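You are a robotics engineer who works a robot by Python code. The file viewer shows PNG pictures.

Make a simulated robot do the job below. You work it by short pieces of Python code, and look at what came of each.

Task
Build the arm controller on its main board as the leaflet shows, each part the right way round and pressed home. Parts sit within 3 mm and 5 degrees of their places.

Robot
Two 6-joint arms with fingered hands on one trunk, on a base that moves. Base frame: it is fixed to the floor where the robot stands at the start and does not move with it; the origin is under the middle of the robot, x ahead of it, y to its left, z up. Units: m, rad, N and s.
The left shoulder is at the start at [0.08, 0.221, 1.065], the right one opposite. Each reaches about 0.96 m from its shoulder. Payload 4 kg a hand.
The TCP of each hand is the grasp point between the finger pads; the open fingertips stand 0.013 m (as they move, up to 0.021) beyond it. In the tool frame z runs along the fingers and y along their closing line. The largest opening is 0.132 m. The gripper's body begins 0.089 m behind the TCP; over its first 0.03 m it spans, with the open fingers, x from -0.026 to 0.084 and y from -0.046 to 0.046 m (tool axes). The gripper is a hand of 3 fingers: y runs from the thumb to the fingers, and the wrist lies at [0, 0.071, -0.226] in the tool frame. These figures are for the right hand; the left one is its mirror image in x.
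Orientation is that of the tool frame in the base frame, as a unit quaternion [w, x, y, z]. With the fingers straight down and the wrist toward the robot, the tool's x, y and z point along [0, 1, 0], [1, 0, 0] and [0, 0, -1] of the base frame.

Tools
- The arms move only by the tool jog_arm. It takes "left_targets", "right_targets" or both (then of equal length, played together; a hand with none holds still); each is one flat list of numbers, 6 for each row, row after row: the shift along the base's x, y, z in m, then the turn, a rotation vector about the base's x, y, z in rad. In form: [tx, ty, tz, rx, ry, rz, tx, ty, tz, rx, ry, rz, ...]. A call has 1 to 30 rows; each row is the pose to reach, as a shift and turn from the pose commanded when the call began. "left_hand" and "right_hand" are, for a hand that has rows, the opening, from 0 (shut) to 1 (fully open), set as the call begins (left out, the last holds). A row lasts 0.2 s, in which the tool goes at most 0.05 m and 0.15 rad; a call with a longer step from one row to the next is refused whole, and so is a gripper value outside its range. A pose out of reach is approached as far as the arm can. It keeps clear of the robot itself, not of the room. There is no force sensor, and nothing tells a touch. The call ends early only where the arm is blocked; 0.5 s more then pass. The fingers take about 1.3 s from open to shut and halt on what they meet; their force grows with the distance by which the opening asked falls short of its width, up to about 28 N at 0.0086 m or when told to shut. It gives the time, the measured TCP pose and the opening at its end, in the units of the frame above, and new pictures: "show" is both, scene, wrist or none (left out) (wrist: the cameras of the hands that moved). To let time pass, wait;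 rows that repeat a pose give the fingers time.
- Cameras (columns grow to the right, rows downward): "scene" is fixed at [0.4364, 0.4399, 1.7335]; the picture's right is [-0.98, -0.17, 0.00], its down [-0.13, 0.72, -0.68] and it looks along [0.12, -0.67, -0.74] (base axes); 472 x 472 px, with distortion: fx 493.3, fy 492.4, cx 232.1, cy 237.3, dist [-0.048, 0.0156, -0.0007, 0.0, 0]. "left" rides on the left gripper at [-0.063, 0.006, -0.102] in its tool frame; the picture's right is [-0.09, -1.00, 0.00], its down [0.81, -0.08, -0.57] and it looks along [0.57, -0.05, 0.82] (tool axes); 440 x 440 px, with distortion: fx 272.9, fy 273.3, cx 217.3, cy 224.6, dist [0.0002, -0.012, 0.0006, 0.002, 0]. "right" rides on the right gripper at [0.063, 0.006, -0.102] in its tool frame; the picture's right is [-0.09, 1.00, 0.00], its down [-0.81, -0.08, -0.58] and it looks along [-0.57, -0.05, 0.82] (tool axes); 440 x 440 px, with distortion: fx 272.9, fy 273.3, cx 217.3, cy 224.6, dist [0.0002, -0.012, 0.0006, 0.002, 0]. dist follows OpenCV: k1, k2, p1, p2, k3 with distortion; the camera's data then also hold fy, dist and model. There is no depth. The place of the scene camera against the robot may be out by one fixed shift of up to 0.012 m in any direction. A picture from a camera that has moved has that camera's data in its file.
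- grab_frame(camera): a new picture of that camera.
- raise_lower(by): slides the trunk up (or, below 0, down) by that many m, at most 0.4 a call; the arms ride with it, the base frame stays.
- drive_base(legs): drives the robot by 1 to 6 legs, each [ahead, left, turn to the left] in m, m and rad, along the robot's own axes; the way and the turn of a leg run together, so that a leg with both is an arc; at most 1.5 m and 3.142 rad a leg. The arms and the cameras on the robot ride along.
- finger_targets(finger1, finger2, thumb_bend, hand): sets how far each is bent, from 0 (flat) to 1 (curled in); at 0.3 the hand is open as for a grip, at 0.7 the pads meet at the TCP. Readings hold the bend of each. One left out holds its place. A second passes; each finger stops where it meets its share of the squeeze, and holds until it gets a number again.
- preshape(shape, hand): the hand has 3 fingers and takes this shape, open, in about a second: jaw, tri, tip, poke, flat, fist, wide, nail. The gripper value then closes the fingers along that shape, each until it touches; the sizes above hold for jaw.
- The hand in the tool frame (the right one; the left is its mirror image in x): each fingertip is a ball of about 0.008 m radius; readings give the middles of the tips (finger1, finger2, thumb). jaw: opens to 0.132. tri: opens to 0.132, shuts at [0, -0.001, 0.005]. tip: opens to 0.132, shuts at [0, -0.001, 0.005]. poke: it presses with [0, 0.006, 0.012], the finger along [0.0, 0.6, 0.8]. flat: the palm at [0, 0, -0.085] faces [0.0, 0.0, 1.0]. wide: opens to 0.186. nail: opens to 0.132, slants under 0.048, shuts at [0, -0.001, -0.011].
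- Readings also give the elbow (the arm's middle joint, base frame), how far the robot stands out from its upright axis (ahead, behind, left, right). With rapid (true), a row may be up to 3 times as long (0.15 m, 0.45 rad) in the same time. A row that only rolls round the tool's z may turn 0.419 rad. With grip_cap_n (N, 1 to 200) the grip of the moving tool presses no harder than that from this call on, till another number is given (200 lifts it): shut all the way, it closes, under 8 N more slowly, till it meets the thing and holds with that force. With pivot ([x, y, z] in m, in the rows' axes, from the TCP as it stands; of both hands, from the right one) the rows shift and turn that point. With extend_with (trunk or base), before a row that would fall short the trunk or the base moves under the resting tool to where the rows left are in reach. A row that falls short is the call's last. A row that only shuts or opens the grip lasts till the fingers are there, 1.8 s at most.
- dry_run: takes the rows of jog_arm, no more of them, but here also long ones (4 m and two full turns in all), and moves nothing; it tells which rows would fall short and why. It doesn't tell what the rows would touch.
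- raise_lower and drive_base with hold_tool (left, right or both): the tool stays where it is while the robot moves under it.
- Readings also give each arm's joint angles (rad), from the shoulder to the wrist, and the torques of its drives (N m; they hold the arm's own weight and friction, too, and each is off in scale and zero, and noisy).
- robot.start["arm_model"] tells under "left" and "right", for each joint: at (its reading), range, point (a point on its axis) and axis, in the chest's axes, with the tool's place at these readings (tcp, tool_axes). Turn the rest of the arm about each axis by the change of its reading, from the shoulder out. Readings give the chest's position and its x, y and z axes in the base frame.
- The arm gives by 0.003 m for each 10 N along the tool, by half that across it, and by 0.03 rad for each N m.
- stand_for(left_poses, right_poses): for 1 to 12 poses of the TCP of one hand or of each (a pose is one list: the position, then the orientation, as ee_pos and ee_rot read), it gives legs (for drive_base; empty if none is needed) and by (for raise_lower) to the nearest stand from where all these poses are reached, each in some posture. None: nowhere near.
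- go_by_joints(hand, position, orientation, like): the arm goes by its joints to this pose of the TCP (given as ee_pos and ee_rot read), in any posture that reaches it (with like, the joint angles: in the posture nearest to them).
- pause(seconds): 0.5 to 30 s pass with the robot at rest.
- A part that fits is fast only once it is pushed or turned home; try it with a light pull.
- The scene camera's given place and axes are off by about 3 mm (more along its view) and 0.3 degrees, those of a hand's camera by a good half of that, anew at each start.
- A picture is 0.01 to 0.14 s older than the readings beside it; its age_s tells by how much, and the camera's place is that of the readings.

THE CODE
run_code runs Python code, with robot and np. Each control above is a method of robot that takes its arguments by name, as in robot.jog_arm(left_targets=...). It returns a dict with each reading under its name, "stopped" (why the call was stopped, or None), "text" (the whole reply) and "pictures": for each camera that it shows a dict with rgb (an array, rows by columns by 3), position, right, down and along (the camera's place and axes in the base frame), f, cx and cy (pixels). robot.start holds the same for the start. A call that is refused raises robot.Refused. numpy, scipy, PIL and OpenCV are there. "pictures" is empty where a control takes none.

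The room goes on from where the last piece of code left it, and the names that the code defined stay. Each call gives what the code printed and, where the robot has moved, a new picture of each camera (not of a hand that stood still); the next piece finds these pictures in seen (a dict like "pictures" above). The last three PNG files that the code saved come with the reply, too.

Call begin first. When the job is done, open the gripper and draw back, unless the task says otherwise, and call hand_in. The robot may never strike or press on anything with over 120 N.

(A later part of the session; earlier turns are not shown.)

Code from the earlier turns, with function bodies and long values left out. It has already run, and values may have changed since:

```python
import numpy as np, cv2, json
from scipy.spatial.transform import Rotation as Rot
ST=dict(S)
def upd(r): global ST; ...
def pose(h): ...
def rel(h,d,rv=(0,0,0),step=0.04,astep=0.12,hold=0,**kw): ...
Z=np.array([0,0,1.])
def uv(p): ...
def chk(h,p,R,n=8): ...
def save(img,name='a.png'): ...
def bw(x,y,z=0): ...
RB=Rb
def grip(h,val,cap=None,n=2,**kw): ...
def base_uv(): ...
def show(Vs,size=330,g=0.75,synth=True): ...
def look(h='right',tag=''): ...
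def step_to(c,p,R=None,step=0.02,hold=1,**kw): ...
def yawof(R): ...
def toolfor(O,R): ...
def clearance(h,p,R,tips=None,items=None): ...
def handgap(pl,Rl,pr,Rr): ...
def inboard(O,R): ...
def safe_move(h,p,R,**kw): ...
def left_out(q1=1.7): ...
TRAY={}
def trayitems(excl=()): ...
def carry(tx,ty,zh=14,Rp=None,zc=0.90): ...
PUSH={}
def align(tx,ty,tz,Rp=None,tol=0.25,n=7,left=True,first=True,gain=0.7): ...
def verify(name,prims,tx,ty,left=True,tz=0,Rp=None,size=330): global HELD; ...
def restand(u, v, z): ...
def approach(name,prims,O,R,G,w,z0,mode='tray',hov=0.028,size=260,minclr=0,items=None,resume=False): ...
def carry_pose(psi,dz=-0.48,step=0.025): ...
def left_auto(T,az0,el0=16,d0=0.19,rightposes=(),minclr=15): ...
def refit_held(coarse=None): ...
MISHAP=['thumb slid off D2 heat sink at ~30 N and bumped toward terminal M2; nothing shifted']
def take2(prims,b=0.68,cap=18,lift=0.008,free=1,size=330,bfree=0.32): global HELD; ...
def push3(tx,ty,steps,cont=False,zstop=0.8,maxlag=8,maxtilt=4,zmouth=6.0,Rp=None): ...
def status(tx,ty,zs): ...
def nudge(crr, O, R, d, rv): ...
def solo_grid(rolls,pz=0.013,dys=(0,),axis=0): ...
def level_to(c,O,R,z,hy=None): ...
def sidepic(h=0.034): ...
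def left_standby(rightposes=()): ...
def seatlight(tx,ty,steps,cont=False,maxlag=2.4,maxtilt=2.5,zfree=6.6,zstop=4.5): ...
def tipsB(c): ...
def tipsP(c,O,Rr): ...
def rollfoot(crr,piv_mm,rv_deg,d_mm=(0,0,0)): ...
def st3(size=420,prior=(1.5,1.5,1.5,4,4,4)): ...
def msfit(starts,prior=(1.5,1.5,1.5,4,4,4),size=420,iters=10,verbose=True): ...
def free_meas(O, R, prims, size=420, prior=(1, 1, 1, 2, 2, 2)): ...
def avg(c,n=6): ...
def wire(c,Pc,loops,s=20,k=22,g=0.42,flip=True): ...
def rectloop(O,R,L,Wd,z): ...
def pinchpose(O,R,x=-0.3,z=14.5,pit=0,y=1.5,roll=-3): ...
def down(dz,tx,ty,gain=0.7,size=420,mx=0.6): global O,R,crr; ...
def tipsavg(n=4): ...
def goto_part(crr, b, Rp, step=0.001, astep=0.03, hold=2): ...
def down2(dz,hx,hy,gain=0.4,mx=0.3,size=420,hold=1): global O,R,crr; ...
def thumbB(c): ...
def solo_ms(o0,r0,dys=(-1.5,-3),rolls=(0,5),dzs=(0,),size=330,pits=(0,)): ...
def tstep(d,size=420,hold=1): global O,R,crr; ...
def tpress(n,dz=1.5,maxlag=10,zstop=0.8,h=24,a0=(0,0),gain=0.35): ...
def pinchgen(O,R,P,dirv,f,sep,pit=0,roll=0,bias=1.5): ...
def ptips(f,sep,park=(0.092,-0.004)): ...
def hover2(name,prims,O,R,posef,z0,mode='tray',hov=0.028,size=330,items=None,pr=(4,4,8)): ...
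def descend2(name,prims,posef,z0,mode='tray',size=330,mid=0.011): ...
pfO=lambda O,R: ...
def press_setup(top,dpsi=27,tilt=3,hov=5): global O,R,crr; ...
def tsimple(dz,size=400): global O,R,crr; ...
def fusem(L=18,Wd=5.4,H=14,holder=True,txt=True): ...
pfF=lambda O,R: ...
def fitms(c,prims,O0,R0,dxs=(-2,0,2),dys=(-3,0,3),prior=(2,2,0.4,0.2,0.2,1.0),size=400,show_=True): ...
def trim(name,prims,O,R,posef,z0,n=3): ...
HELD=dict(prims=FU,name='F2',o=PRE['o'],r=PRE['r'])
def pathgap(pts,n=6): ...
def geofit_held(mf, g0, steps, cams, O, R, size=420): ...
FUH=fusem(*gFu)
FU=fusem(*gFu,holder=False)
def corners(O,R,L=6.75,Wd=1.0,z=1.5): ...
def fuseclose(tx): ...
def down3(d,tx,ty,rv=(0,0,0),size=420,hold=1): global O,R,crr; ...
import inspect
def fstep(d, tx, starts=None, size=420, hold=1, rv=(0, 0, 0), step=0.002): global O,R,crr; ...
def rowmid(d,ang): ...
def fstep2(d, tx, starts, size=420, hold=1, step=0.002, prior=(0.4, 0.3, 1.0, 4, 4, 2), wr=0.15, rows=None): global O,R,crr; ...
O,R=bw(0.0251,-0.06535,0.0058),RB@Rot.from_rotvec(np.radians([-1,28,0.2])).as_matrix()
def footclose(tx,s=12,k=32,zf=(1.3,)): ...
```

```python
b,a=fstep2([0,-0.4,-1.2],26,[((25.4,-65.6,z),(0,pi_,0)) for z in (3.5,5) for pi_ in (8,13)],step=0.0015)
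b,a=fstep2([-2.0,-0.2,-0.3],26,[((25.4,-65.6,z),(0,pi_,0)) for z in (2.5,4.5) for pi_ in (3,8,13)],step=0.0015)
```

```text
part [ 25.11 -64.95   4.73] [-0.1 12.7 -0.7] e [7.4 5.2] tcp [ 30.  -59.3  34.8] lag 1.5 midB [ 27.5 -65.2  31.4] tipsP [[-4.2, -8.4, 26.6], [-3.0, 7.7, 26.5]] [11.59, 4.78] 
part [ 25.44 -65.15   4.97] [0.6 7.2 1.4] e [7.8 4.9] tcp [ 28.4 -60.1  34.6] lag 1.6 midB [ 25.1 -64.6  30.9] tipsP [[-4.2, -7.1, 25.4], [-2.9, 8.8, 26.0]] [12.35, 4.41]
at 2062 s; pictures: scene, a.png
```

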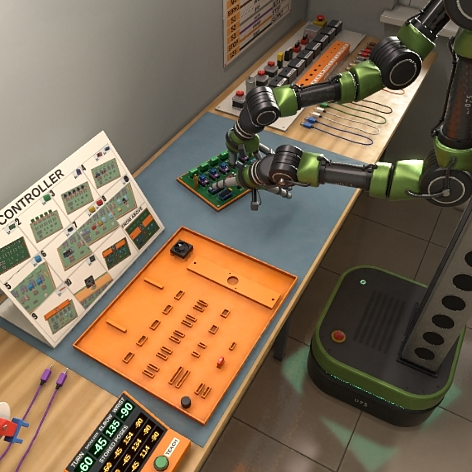

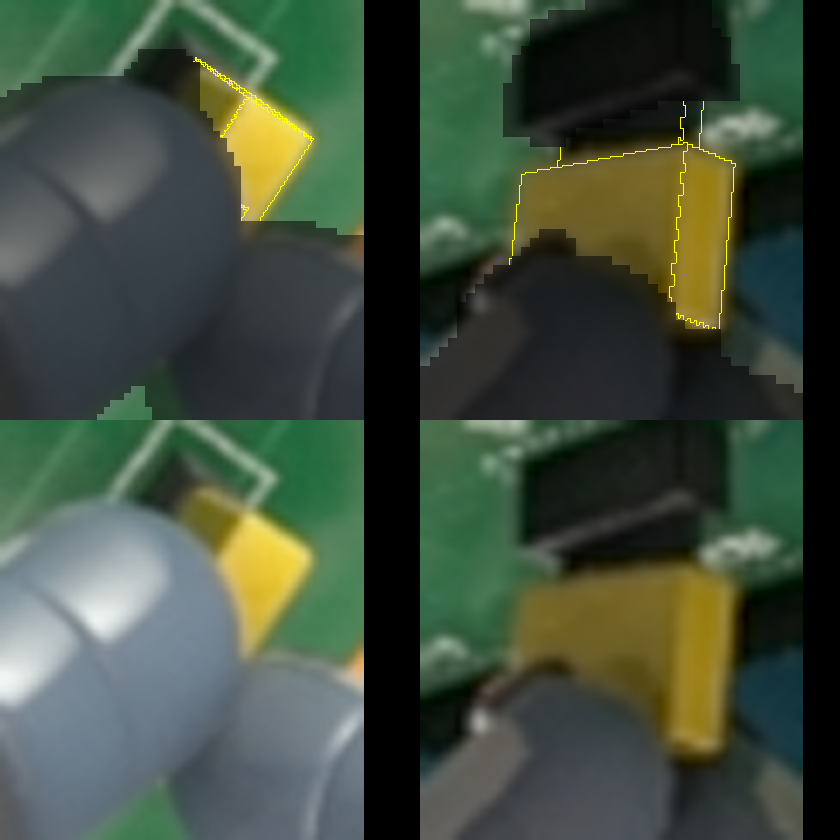

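```python
b,a=fstep2([-1.6,0,-1.0],26,[((25.7,-65.6,z),(0,pi_,0)) for z in (2.5,4.7) for pi_ in (0,5)],step=0.0015)
for k in range(2):
    dx=float(np.clip(-np.radians(a[1]-1)*26*0.5,-1,1))
    b,a=fstep2([dx,0,-1.5],26,[((25.8,-65.7,z),(0,pi_,0)) for z in (0.6,2.5,4.6) for pi_ in (0,4)],step=0.0015)
    if abs(a[0])>6 or abs(a[1])>9 or b[2]<1: break
```

```text
part [ 26.41 -65.67   4.45] [-1.9 -4.1  1.3] e [7.4 5.7] tcp [ 24.8 -59.2  33.3] lag 1.4 midB [ 23.3 -65.7  31.2] tipsP [[-2.1, -8.3, 26.3], [-0.2, 6.5, 27.6]] [12.3, 5.03] 
part [ 25.5  -64.99   4.8 ] [4.3 1.2 3.3] e [13.1  6.5] tcp [ 26.4 -59.2  32.2] lag 1.7 midB [ 22.  -61.7  28.4] tipsP [[-4.7, -3.2, 24.8], [-2.8, 13.7, 21.5]] [10.95, 4.25] 
part [ 25.49 -65.03   4.54] [ 4.3 -0.5  4.7] e [14.3  5.5] tcp [ 25.8 -59.4  32.2] lag 3.2 midB [ 21.2 -62.   28.3] tipsP [[-4.7, -3.2, 25.2], [-2.7, 13.5, 21.8]] [10.66, 3.53]
at 2065 s; pictures: scene, a.png
```

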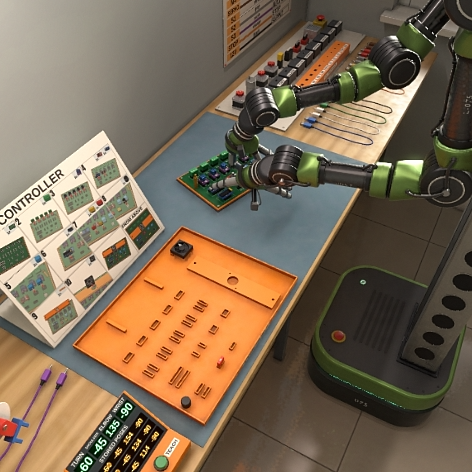

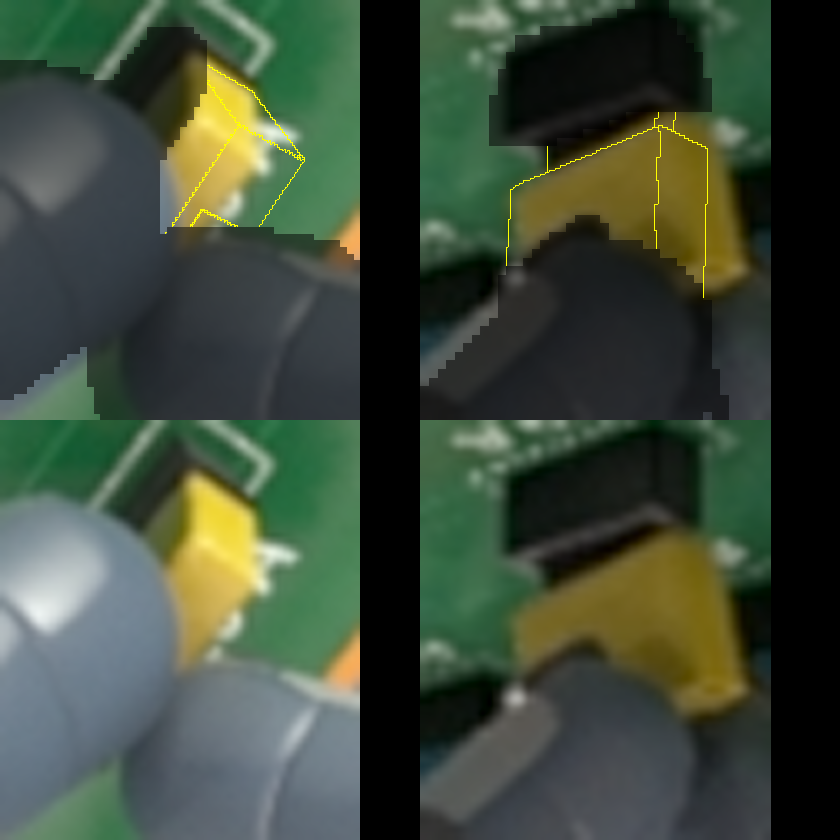

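```python
b,a=fstep2([0,0,0],26,[((26.3,-66,4.5),(ro,pi_,0)) for ro in (-4,-10) for pi_ in (-6,-12)],wr=0.4)
print(ST['right_fingertips'],ST['right_bend'])
```

```text
part [ 26.72 -65.9    3.68] [-7.6 -8.1  0.1] e [8.9 4.5] tcp [ 25.8 -59.4  32.2] lag 3.2 midB [ 21.2 -62.   28.3] tipsP [[-2.2, -8.0, 25.4], [-1.7, 9.2, 25.5]] [10.66, 3.53] 
[[0.0121, 0.0927, -0.0055], [-0.0116, 0.0042, 0.0021], [0.0004, -0.0081, 0.0036]] [0.11, 0.72, 0.73]
at 2065 s; pictures: a.png
```

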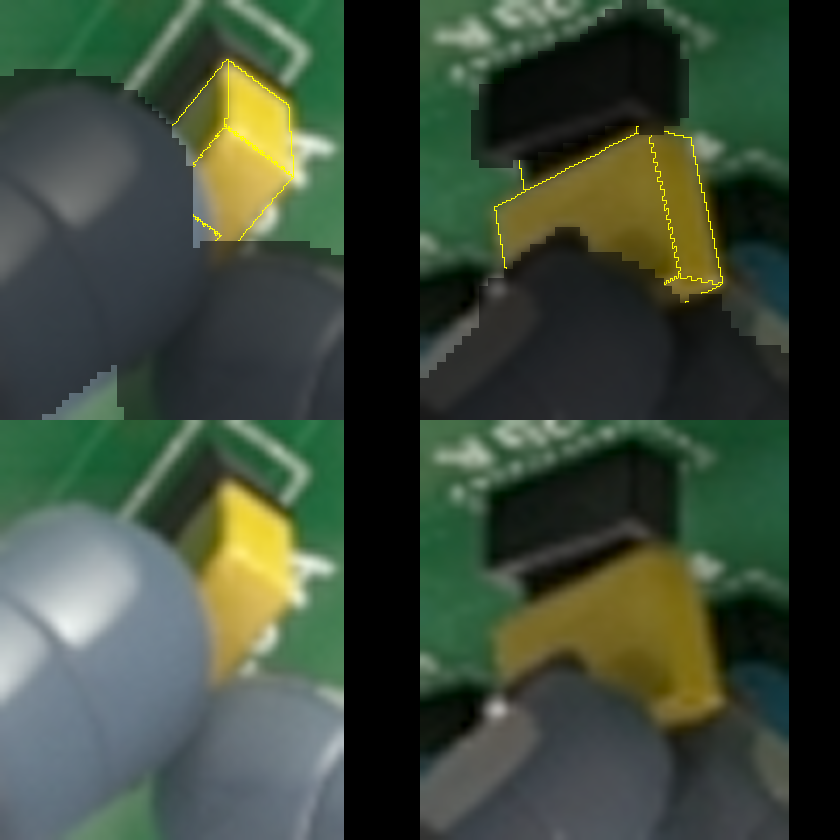

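```python
def vst(d,tx):
    b,a=inboard(O,R)
    a2=a+np.array([-np.degrees(d[1]/26),np.degrees(d[0]/26),0])
    st=[(b,a),(b+[0,0,min(d[2],0)],a2),((tx,-66,b[2]-1.2),(0,0,0)),((tx,-66,0.5),(0,0,0)),((tx,-66,b[2]),(-6,-6,0)),((tx,-66,b[2]),(6,6,0))]
    return fstep2(d,tx,st,step=0.0015,wr=0.4)
b,a=vst([2.2,-2.0,0],26)
```

```text
part [ 26.77 -65.85   3.6 ] [-2.7 -4.3  0.9] e [8. 5.] tcp [ 27.1 -60.7  32. ] lag 3.0 midB [ 22.5 -64.2  29. ] tipsP [[-2.5, -7.8, 25.7], [-2.1, 8.8, 25.6]] [8.96, 3.69]
at 2066 s; pictures: scene, a.png
```

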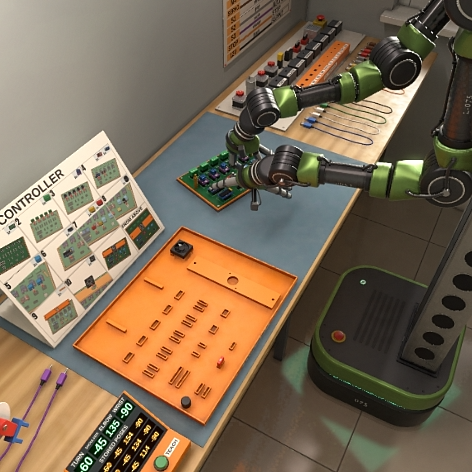

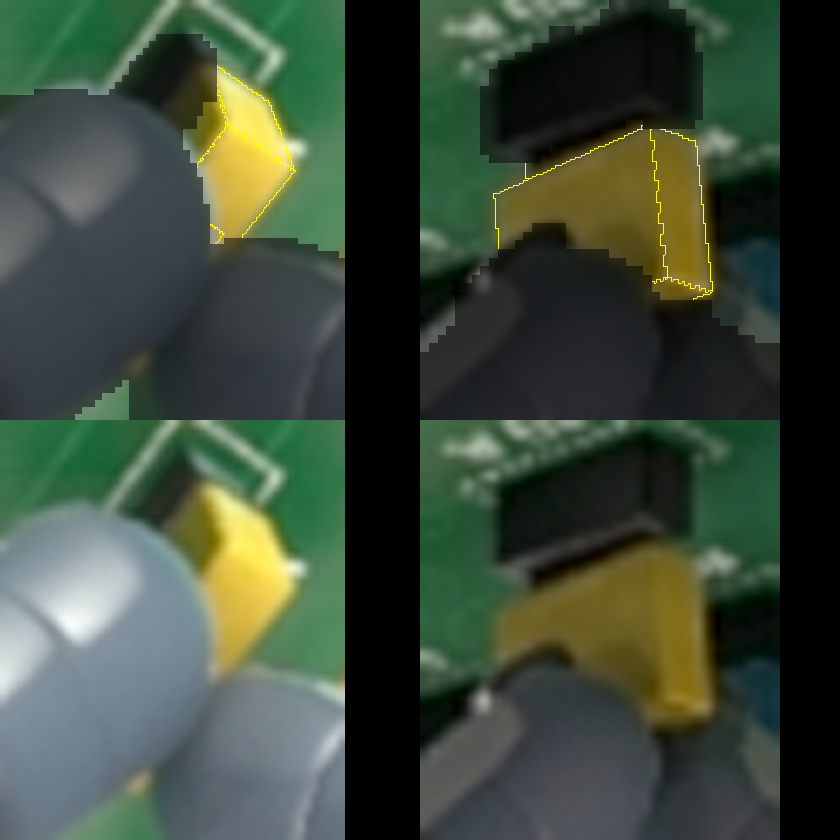

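```python
def vpress(tx,n,dz=1.5,maxlag=8,zstop=0.9,gain=0.6):
    b,a=inboard(O,R)
    for k in range(n):
        dx=float(np.clip(-np.radians(a[1])*26*gain,-1.5,1.5)); dy=float(np.clip(np.radians(a[0])*26*gain,-1.2,1.2))
        b,a=vst([dx,dy,-dz],tx)
        if b[2]<zstop or PUSH['lag']>maxlag or np.abs(a[:2]).max()>7: break
    return b,a
b,a=vpress(26,3,dz=1.3)
```

```text
part [ 26.48 -65.86   2.56] [5.2 3.9 1.6] e [7.7 4.6] tcp [ 29.2 -62.7  30.7] lag 3.0 midB [ 25.2 -66.6  25.7] tipsP [[-3.8, -6.3, 23.8], [-1.8, 9.1, 22.1]] [9.41, 3.09] 
part [ 26.62 -65.5    1.97] [3.4 1.6 1. ] e [6.6 4.3] tcp [ 28.8 -61.8  29.9] lag 3.5 midB [ 24.7 -65.9  26. ] tipsP [[-3.3, -6.8, 24.5], [-1.8, 8.9, 23.3]] [10.37, 3.69] 
part [ 26.69 -65.86   0.7 ] [ 0.9 -0.3  0.1] e [7.3 4.4] tcp [ 28.  -61.   29.2] lag 4.1 midB [ 23.8 -65.2  25.3] tipsP [[-3.3, -6.8, 24.9], [-2.1, 9.0, 24.3]] [9.99, 3.15]
at 2069 s; pictures: scene, a.png
```

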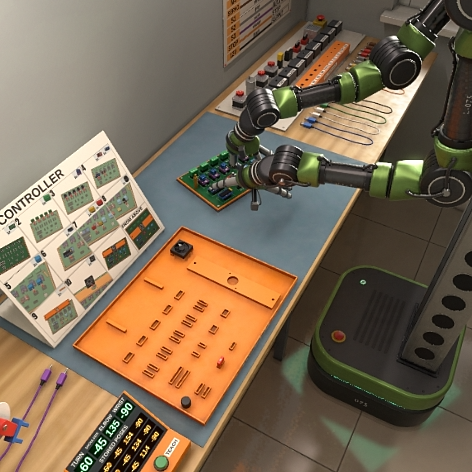

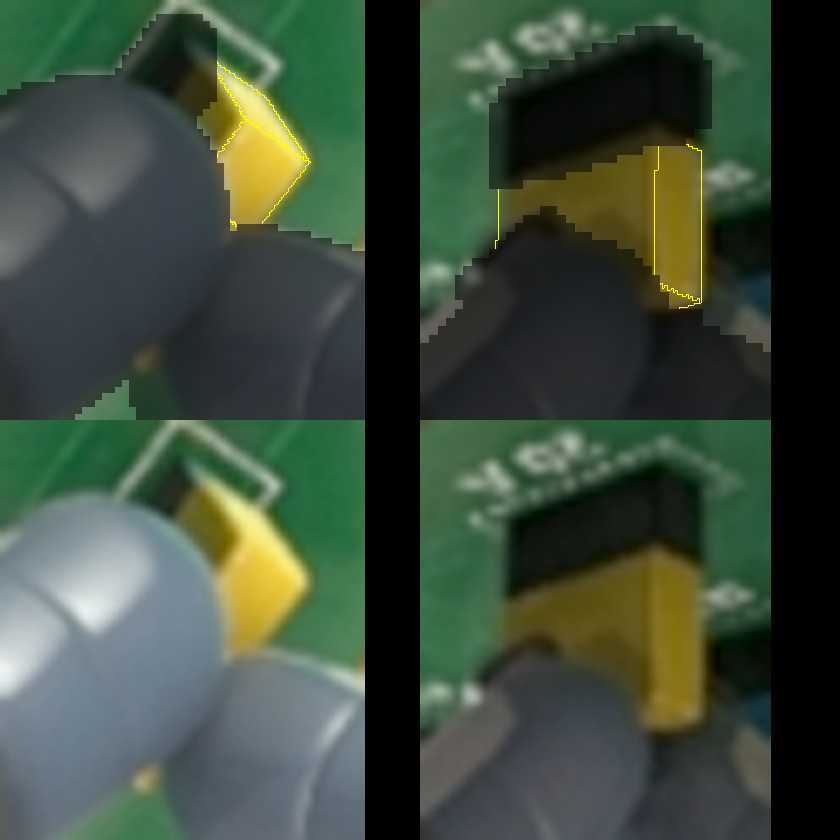

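```python
b,a=vst([0,0,-1.5],26)
b,a=vst([0,0,-1.5],26)
```

```text
part [ 26.95 -65.68   0.69] [ 0.4 -1.7  1.1] e [7.  4.2] tcp [ 27.4 -60.2  28.1] lag 4.5 midB [ 23.5 -64.8  24.7] tipsP [[-2.8, -7.1, 23.9], [-2.6, 9.4, 24.4]] [9.5, 3.38] 
part [ 26.93 -65.62   0.59] [-0.2 -2.1  1. ] e [8.  4.2] tcp [ 27.5 -60.4  29. ] lag 6.9 midB [ 23.8 -64.   23.9] tipsP [[-2.7, -6.9, 23.8], [-1.8, 10.0, 23.1]] [7.92, 1.41]
at 2071 s; pictures: scene, a.png
```

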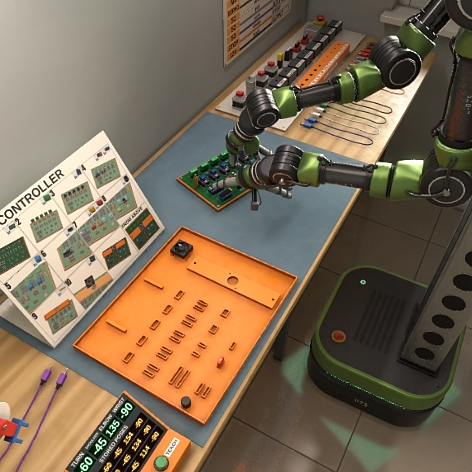

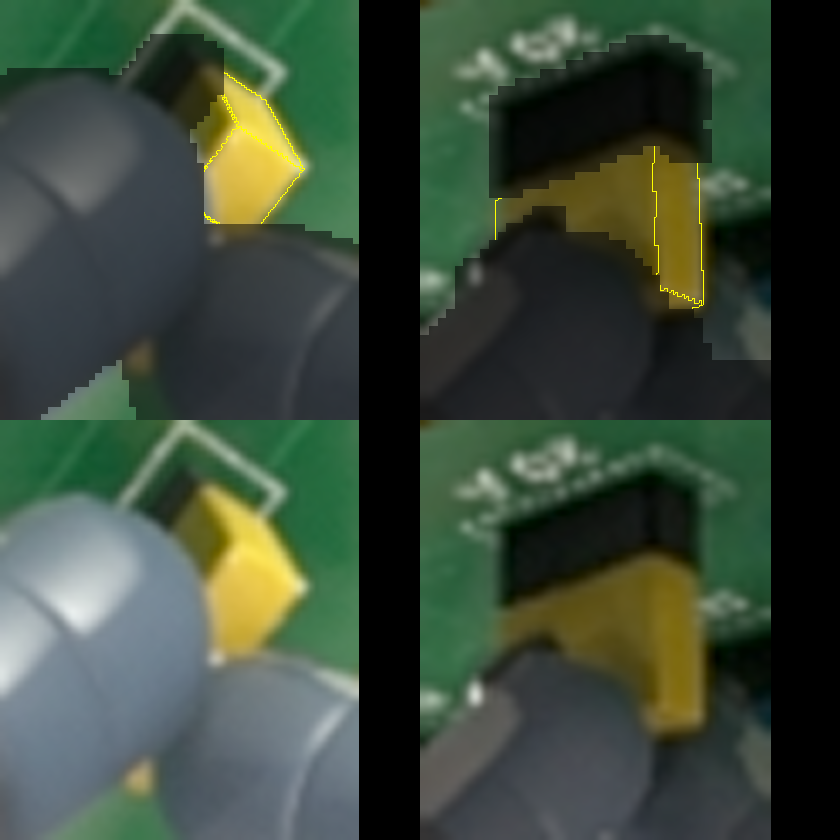

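```python
r=rel('right',RB@np.array([0.5,0,8.0])*1e-3,step=0.003,hold=1)
r=rel('right',[0,0,0.016],step=0.005,hold=0)
upd(robot.finger_targets(hand='right',finger2=0.62,thumb_bend=0.62))
b,a=verify('F2',FU,26,-66,tz=0.5,size=420)
```

```text
F2 seat [ 26.66 -65.97   0.84] [-0.8  -1.04  2.01] ncc [0.85 0.81]
at 2074 s; pictures: scene, right, a.png
```

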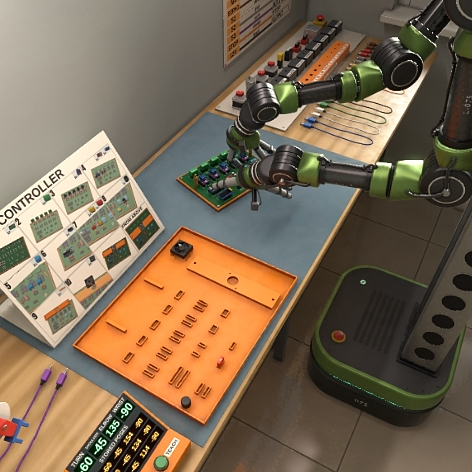

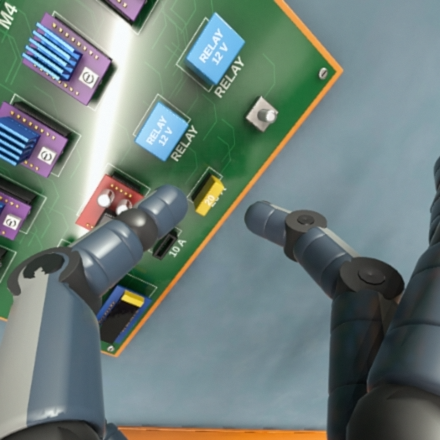

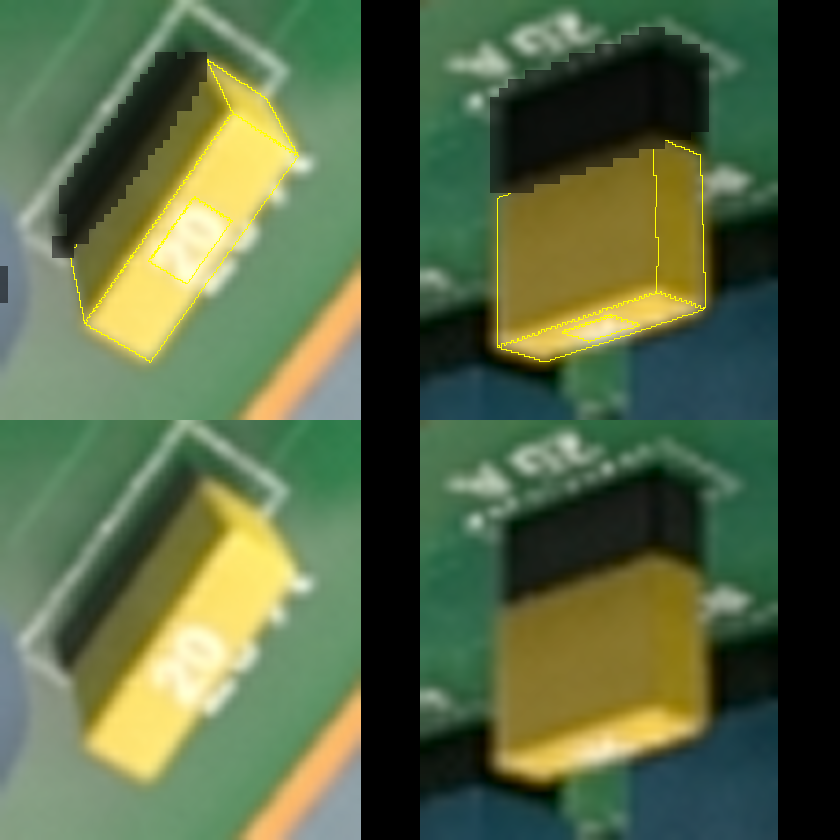

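```python
MISHAP.append('yellow fuse leaned in its slot (up to 29 deg) before it was pressed home')
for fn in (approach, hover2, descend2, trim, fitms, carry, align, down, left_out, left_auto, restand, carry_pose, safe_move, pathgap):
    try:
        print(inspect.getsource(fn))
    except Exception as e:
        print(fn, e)
```

```text
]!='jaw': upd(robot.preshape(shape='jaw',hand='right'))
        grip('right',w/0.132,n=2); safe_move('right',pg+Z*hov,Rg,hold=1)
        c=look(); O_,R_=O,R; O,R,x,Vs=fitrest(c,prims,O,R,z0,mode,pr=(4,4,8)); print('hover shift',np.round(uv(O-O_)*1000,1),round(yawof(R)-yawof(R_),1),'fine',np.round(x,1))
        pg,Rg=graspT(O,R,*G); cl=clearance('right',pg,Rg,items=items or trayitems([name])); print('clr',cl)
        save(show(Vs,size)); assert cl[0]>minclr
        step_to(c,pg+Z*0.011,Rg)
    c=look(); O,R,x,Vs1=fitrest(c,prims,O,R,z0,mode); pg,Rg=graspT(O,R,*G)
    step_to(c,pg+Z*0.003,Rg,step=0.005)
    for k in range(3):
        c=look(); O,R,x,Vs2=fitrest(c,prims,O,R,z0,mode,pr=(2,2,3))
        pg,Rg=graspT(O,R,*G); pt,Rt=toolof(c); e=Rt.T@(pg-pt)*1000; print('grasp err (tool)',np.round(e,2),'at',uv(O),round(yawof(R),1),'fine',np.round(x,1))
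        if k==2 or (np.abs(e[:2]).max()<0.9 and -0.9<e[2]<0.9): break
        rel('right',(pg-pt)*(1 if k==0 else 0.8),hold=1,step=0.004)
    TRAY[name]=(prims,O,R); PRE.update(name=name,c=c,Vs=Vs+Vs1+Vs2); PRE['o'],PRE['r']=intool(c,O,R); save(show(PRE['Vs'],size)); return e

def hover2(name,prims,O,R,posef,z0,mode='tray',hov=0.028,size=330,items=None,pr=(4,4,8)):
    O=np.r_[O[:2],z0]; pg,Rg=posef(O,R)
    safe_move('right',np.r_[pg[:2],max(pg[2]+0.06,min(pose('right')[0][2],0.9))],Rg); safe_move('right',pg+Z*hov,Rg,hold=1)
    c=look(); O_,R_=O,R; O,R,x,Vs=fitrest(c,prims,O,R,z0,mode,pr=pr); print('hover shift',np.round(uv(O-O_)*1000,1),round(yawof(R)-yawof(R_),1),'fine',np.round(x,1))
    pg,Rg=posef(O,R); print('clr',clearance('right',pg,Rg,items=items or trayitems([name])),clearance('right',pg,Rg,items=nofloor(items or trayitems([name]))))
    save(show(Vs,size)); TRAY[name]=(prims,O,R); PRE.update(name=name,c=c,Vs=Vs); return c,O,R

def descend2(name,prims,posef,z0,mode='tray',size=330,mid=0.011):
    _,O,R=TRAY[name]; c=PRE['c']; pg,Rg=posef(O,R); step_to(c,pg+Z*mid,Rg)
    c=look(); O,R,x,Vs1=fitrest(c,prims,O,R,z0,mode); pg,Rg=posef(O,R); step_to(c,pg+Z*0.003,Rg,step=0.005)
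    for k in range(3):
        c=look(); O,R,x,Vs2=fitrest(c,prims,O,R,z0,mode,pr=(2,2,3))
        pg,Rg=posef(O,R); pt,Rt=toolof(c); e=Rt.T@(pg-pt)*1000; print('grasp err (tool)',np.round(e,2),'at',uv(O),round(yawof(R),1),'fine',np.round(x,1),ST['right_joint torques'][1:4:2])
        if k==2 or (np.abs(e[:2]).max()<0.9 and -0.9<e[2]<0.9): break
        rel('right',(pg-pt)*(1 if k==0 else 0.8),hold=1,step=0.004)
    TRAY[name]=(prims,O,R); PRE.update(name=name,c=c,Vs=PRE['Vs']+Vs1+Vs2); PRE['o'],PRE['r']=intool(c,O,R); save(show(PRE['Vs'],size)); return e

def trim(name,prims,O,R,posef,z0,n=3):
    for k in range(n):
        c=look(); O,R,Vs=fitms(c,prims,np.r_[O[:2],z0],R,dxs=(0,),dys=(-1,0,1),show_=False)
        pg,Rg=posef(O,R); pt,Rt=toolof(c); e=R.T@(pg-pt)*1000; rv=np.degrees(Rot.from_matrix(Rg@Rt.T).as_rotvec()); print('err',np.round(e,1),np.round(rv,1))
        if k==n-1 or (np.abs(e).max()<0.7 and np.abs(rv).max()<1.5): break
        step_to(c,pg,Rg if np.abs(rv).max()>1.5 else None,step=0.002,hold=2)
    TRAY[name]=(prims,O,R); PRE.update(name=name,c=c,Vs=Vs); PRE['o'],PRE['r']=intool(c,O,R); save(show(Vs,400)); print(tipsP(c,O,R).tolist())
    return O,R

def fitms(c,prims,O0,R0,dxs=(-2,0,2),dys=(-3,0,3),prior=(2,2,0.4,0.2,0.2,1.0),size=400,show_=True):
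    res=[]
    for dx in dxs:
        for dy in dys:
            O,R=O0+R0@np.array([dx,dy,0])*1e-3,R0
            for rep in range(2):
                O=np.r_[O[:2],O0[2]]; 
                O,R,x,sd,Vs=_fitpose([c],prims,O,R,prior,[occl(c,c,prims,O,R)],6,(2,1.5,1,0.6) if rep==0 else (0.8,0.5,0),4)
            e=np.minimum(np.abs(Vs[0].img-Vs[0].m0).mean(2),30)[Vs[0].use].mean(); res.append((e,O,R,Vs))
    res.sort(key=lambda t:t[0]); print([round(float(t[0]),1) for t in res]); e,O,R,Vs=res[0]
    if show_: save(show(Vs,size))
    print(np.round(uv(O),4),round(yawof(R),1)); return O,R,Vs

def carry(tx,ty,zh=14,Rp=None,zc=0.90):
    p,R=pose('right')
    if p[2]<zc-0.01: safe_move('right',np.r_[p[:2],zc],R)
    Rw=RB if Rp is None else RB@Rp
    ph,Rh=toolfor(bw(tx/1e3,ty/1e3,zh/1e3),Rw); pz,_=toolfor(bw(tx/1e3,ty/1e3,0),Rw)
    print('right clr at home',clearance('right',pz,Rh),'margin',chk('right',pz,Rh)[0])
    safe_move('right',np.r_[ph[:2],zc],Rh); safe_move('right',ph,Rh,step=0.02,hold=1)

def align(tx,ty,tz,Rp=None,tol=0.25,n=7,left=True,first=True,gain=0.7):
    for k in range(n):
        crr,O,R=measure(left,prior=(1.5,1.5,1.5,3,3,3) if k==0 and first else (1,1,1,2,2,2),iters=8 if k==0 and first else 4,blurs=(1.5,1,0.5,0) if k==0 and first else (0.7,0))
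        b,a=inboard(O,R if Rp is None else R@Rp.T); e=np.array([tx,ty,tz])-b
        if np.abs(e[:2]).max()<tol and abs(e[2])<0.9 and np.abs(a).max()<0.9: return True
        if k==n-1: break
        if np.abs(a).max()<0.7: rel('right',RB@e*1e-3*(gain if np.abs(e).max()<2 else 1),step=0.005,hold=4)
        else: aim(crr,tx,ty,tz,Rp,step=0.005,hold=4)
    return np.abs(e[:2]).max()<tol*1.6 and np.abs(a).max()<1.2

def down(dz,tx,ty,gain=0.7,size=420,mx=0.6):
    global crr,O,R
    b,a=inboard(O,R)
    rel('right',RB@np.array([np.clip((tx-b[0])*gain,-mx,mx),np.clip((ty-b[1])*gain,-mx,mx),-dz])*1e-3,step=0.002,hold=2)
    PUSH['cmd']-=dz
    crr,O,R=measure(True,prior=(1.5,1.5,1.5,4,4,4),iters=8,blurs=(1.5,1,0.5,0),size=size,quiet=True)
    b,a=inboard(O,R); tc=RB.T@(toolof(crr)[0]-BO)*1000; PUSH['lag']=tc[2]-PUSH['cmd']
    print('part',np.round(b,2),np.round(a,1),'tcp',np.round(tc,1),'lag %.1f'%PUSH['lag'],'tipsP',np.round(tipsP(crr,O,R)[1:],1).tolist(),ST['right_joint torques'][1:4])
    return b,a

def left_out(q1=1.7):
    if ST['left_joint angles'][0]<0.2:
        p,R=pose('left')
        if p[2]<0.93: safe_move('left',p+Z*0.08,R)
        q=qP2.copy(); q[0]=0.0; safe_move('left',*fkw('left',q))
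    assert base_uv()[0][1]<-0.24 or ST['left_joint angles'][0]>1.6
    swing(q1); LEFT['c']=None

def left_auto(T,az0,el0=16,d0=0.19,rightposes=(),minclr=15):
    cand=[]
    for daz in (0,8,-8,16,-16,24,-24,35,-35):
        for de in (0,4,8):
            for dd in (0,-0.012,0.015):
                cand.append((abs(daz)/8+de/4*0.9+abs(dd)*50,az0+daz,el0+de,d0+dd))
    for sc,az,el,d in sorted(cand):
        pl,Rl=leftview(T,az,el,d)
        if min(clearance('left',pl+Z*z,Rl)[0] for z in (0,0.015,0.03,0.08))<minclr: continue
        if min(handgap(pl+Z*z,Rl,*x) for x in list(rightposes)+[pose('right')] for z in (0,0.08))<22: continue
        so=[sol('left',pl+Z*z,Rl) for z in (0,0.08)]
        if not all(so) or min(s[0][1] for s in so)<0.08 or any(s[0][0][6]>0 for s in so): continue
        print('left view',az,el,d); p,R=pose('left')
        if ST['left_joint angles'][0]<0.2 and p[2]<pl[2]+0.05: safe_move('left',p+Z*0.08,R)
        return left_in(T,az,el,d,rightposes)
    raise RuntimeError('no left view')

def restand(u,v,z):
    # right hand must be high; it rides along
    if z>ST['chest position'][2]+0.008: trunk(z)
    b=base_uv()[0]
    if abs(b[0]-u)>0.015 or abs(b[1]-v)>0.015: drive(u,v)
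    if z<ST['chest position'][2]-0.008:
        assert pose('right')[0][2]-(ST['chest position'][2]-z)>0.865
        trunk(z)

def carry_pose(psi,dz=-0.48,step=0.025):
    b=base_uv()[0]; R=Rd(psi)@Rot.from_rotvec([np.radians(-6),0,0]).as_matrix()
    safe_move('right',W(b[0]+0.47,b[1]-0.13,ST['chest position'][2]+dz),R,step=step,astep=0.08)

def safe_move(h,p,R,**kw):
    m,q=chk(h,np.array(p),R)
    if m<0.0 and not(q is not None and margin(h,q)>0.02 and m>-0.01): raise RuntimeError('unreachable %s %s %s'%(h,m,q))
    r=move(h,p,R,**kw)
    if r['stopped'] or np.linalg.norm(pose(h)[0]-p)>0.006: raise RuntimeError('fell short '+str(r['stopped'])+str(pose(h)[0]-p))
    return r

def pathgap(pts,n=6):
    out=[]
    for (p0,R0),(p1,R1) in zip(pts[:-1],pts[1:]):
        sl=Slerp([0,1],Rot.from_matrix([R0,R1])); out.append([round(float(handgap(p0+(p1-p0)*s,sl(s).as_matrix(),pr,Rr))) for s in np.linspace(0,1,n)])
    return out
at 2074 s; pictures: none, as the robot has not moved
```

```python
p,Rr=pose('right'); safe_move('right',p+Z*0.06,Rr,step=0.02)
grip('right',0.5,cap=200,n=4)
print(handgap(*pose('left'),*pose('right')))
carry_pose(165,dz=-0.5)
left_out()
restand(0.21,-0.12,1.50)
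print(base_uv(),ST['chest position'],TRAY.keys())
print(uv(TRAY['F1'][1]),yawof(TRAY['F1'][2]))
```

```text
73.9
base (array([ 0.2116, -0.1184]), -0.325)
(array([ 0.2116, -0.1184]), -0.325) [0.1629, -0.1829, 1.4979] dict_keys(['knob', 'tray', 'bridge', 'fan', 'F1'])
[0.5222 0.1161 0.7833] -1.900000000000006
at 2092 s; pictures: scene, right, left
```

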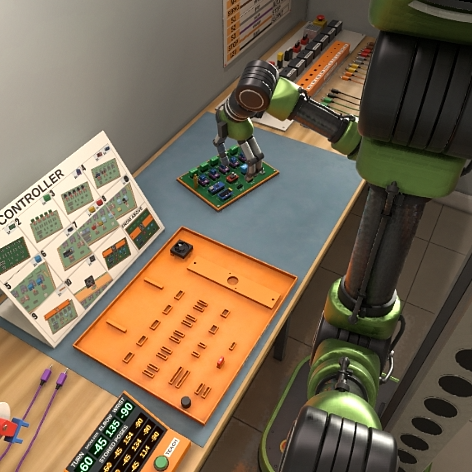

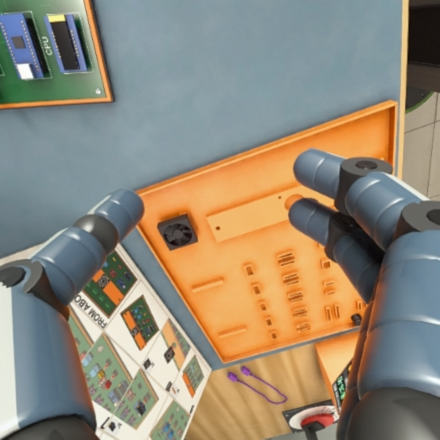

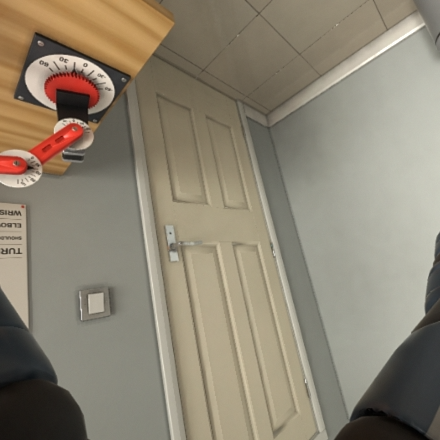

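```python
_,O,R=TRAY['F1']; z0=0.7835; O=np.r_[O[:2],z0]
pfF=lambda O,R: pinchgen(O,R,(-1.5,0,16),(0,1,0),2,18.4,pit=-8)
pg,Rg=pfF(O,R); print(chk('right',pg,Rg)[0],chk('right',pg+Z*0.06,Rg)[0],clearance('right',pg,Rg,tips=ptips(2,30),items=trayitems(['F1'])) if True else '')
upd(robot.finger_targets(hand='right',finger1=0.12,finger2=0.64,thumb_bend=0.64))
safe_move('right',np.r_[pg[:2],0.92],Rg); safe_move('right',pg+Z*0.028,Rg,hold=1)
c=look(); O,R,Vs=fitms(c,FUH,O,R,dxs=(-3,0,3),dys=(-4,0,4))
```

```text
0.42 0.41 (4.4, 'tray:floor', 13)
[5.0, 5.2, 5.3, 6.3, 6.4, 6.5, 7.7, 8.6, 9.5]
[0.5276 0.116  0.7836] 0.3
at 2098 s; pictures: scene, right, a.png
```

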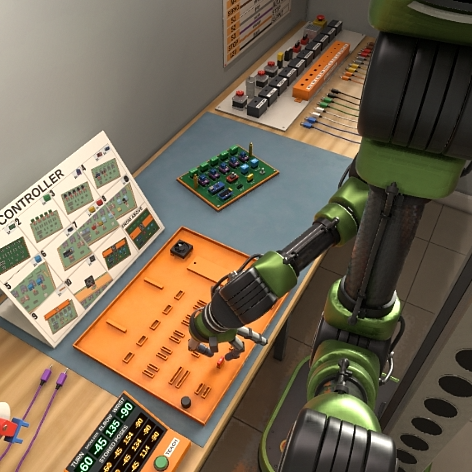

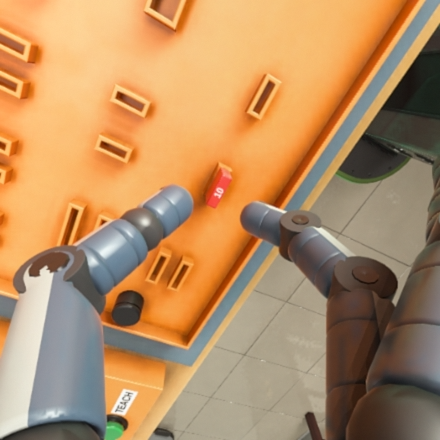

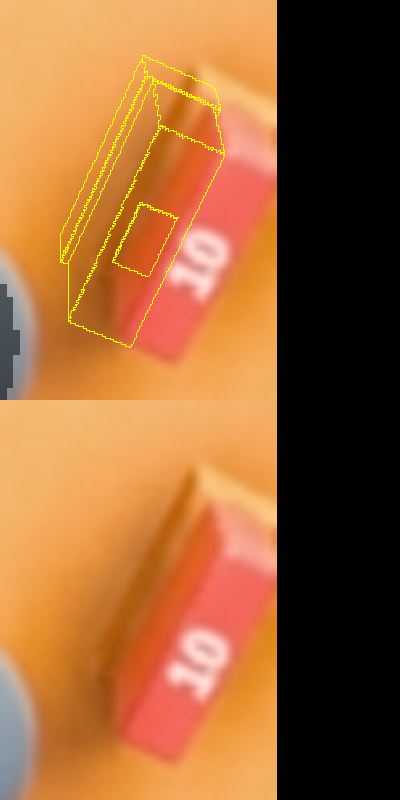

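```python
O1=O+R@np.array([0,-5.2,0])*1e-3; R1=R@Rot.from_rotvec([0,0,np.radians(-3)]).as_matrix()
O,R,Vs=fitms(c,FUH,np.r_[O1[:2],z0],R1,dxs=(0,),dys=(0,),size=600)
```

```text
[6.5]
[0.5226 0.1158 0.7836] -1.7
at 2098 s; pictures: a.png
```

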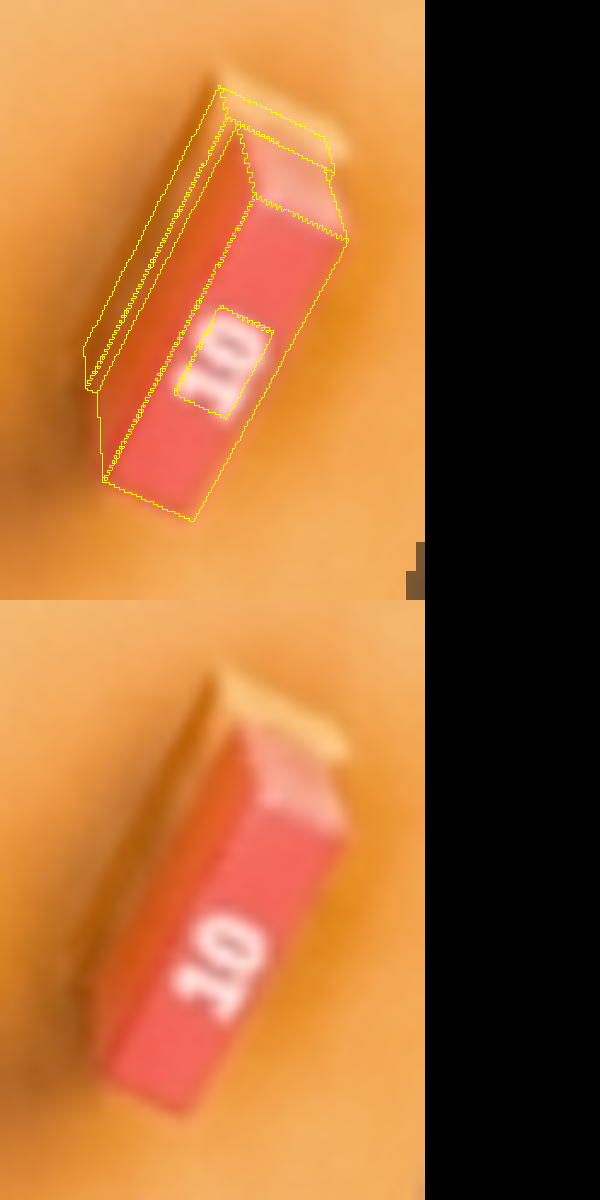

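```python
upd(robot.finger_targets(hand='right',finger2=0.66,thumb_bend=0.66))
pg,Rg=pfF(O,R); c=look(); step_to(c,pg+Z*0.012,Rg,step=0.006)
c=look(); O,R,Vs=fitms(c,FUH,np.r_[O[:2],z0],R,dxs=(0,),dys=(0,),show_=False)
pg,Rg=pfF(O,R); step_to(c,pg+Z*0.003,Rg,step=0.004)
O,R=trim('F1',FUH,O,R,pfF,z0)
```

```text
[7.4]
[0.5217 0.1158 0.7835] -2.3
[7.2, 7.3, 7.4]
[0.5218 0.1154 0.7836] -2.0
err [-0.8 -0.2 -2.8] [-0.4 -0.2  0.3]
[7.2, 7.3, 7.4]
[0.5224 0.1168 0.7838] -1.4
err [-0.4  0.2  0.4] [-0.4 -0.2  0.8]
[[62.26, -67.43, 33.27], [2.92, -14.45, 15.15], [-4.12, 17.18, 15.68]]
at 2101 s; pictures: scene, right, a.png
```

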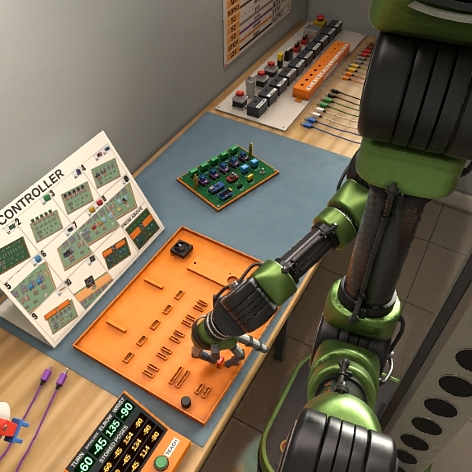

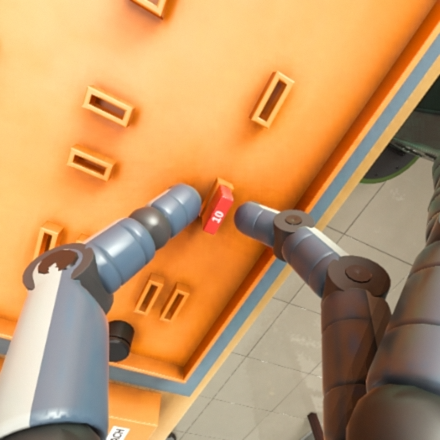

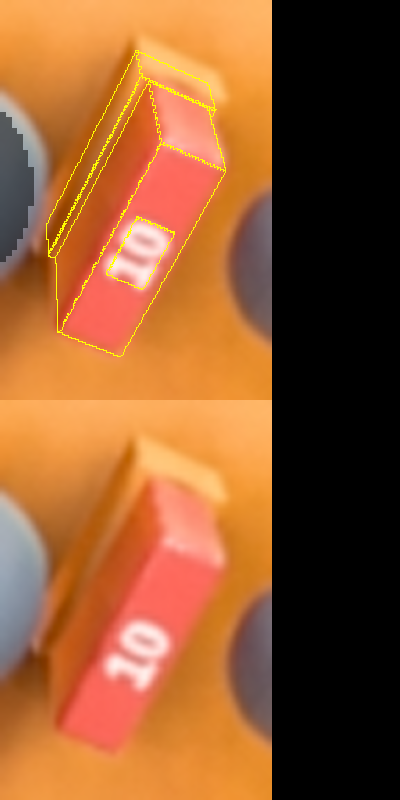

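```python
take2(FU,b=0.708,cap=18,lift=0.012,free=1,bfree=0.12,size=380)
```

```text
[[0.0122, 0.0924, -0.0038], [-0.0117, 0.0072, 0.0056], [-0.0001, -0.0085, 0.0029]] [0.12, 0.7, 0.7]
[[0.0122, 0.0924, -0.0038], [-0.0117, 0.0072, 0.0056], [-0.0001, -0.0085, 0.0029]] before o [-7.46 -0.13 20.31] after o [-6.59 -0.02 21.11] rot [1.76 3.   3.7 ]
after wait [ 0.1 -0.3  0.3 -0.5  0.1  0. ] [[0.0122, 0.0924, -0.0038], [-0.0117, 0.0072, 0.0056], [-0.0001, -0.0085, 0.0029]]
at 2108 s; pictures: scene, right, a.png
```

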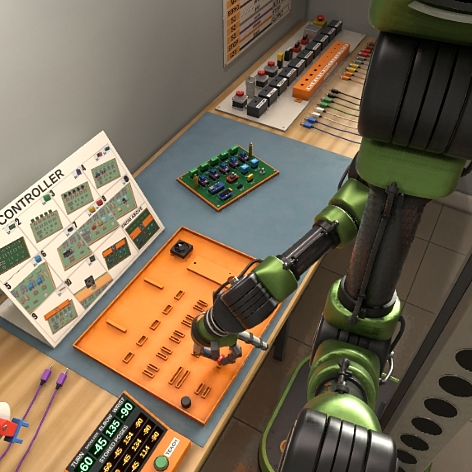

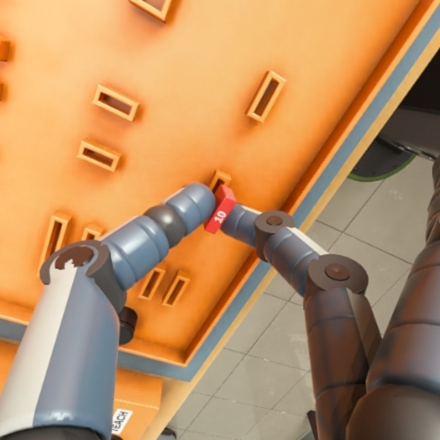

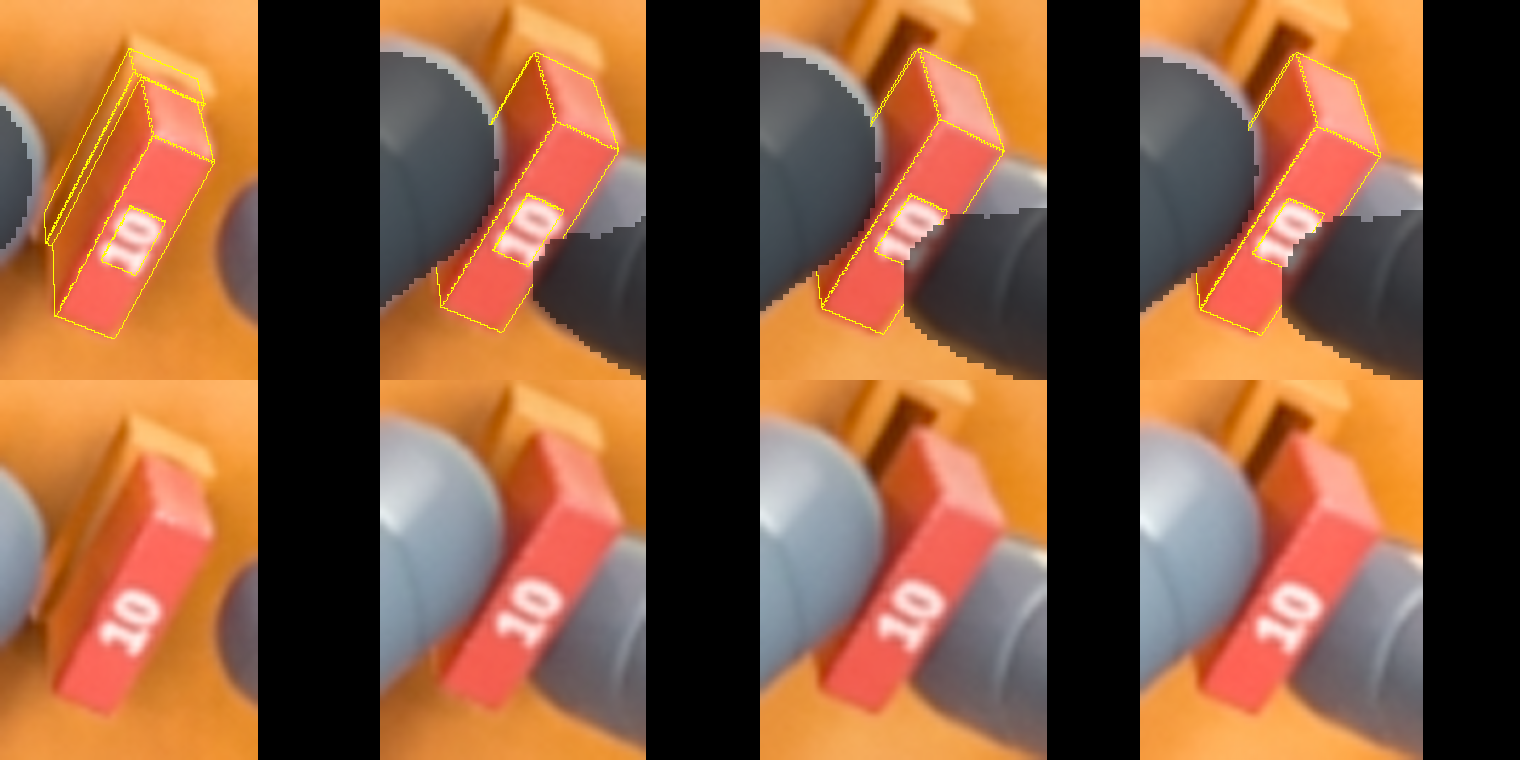

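```python
p,Rr=pose('right'); safe_move('right',np.r_[p[:2],0.90],Rr,step=0.015)
carry_pose(165,dz=-0.5)
restand(0.212,-0.52,1.46)
x,V1=refit_held(); print(np.round(x,1))
tx=-16
ph,Rh=toolfor(bw(tx/1e3,-0.066,0.006),RB); print(chk('right',ph,Rh)[0],clearance('right',ph-Z*0.006,Rh,tips=ptips(2,18)))
left_auto(bw(tx/1e3,-0.066,0.014),48,22,0.20,rightposes=[(ph,Rh),(ph+Z*0.05,Rh)])
save(show(V1,400))
```

```text
base (array([ 0.2142, -0.5264]), -0.326)
[ 0.2 -0.6  0.9 -0.1 -0.7  0.2]
0.37 (2.2, 'fix:sF1', 5)
left view 48 22 0.2
left clr (37.7, 'fix:mat', 3) [np.float64(56.7), np.float64(69.1), np.float64(278.5)]
at 2126 s; pictures: scene, right, left, a.png
```

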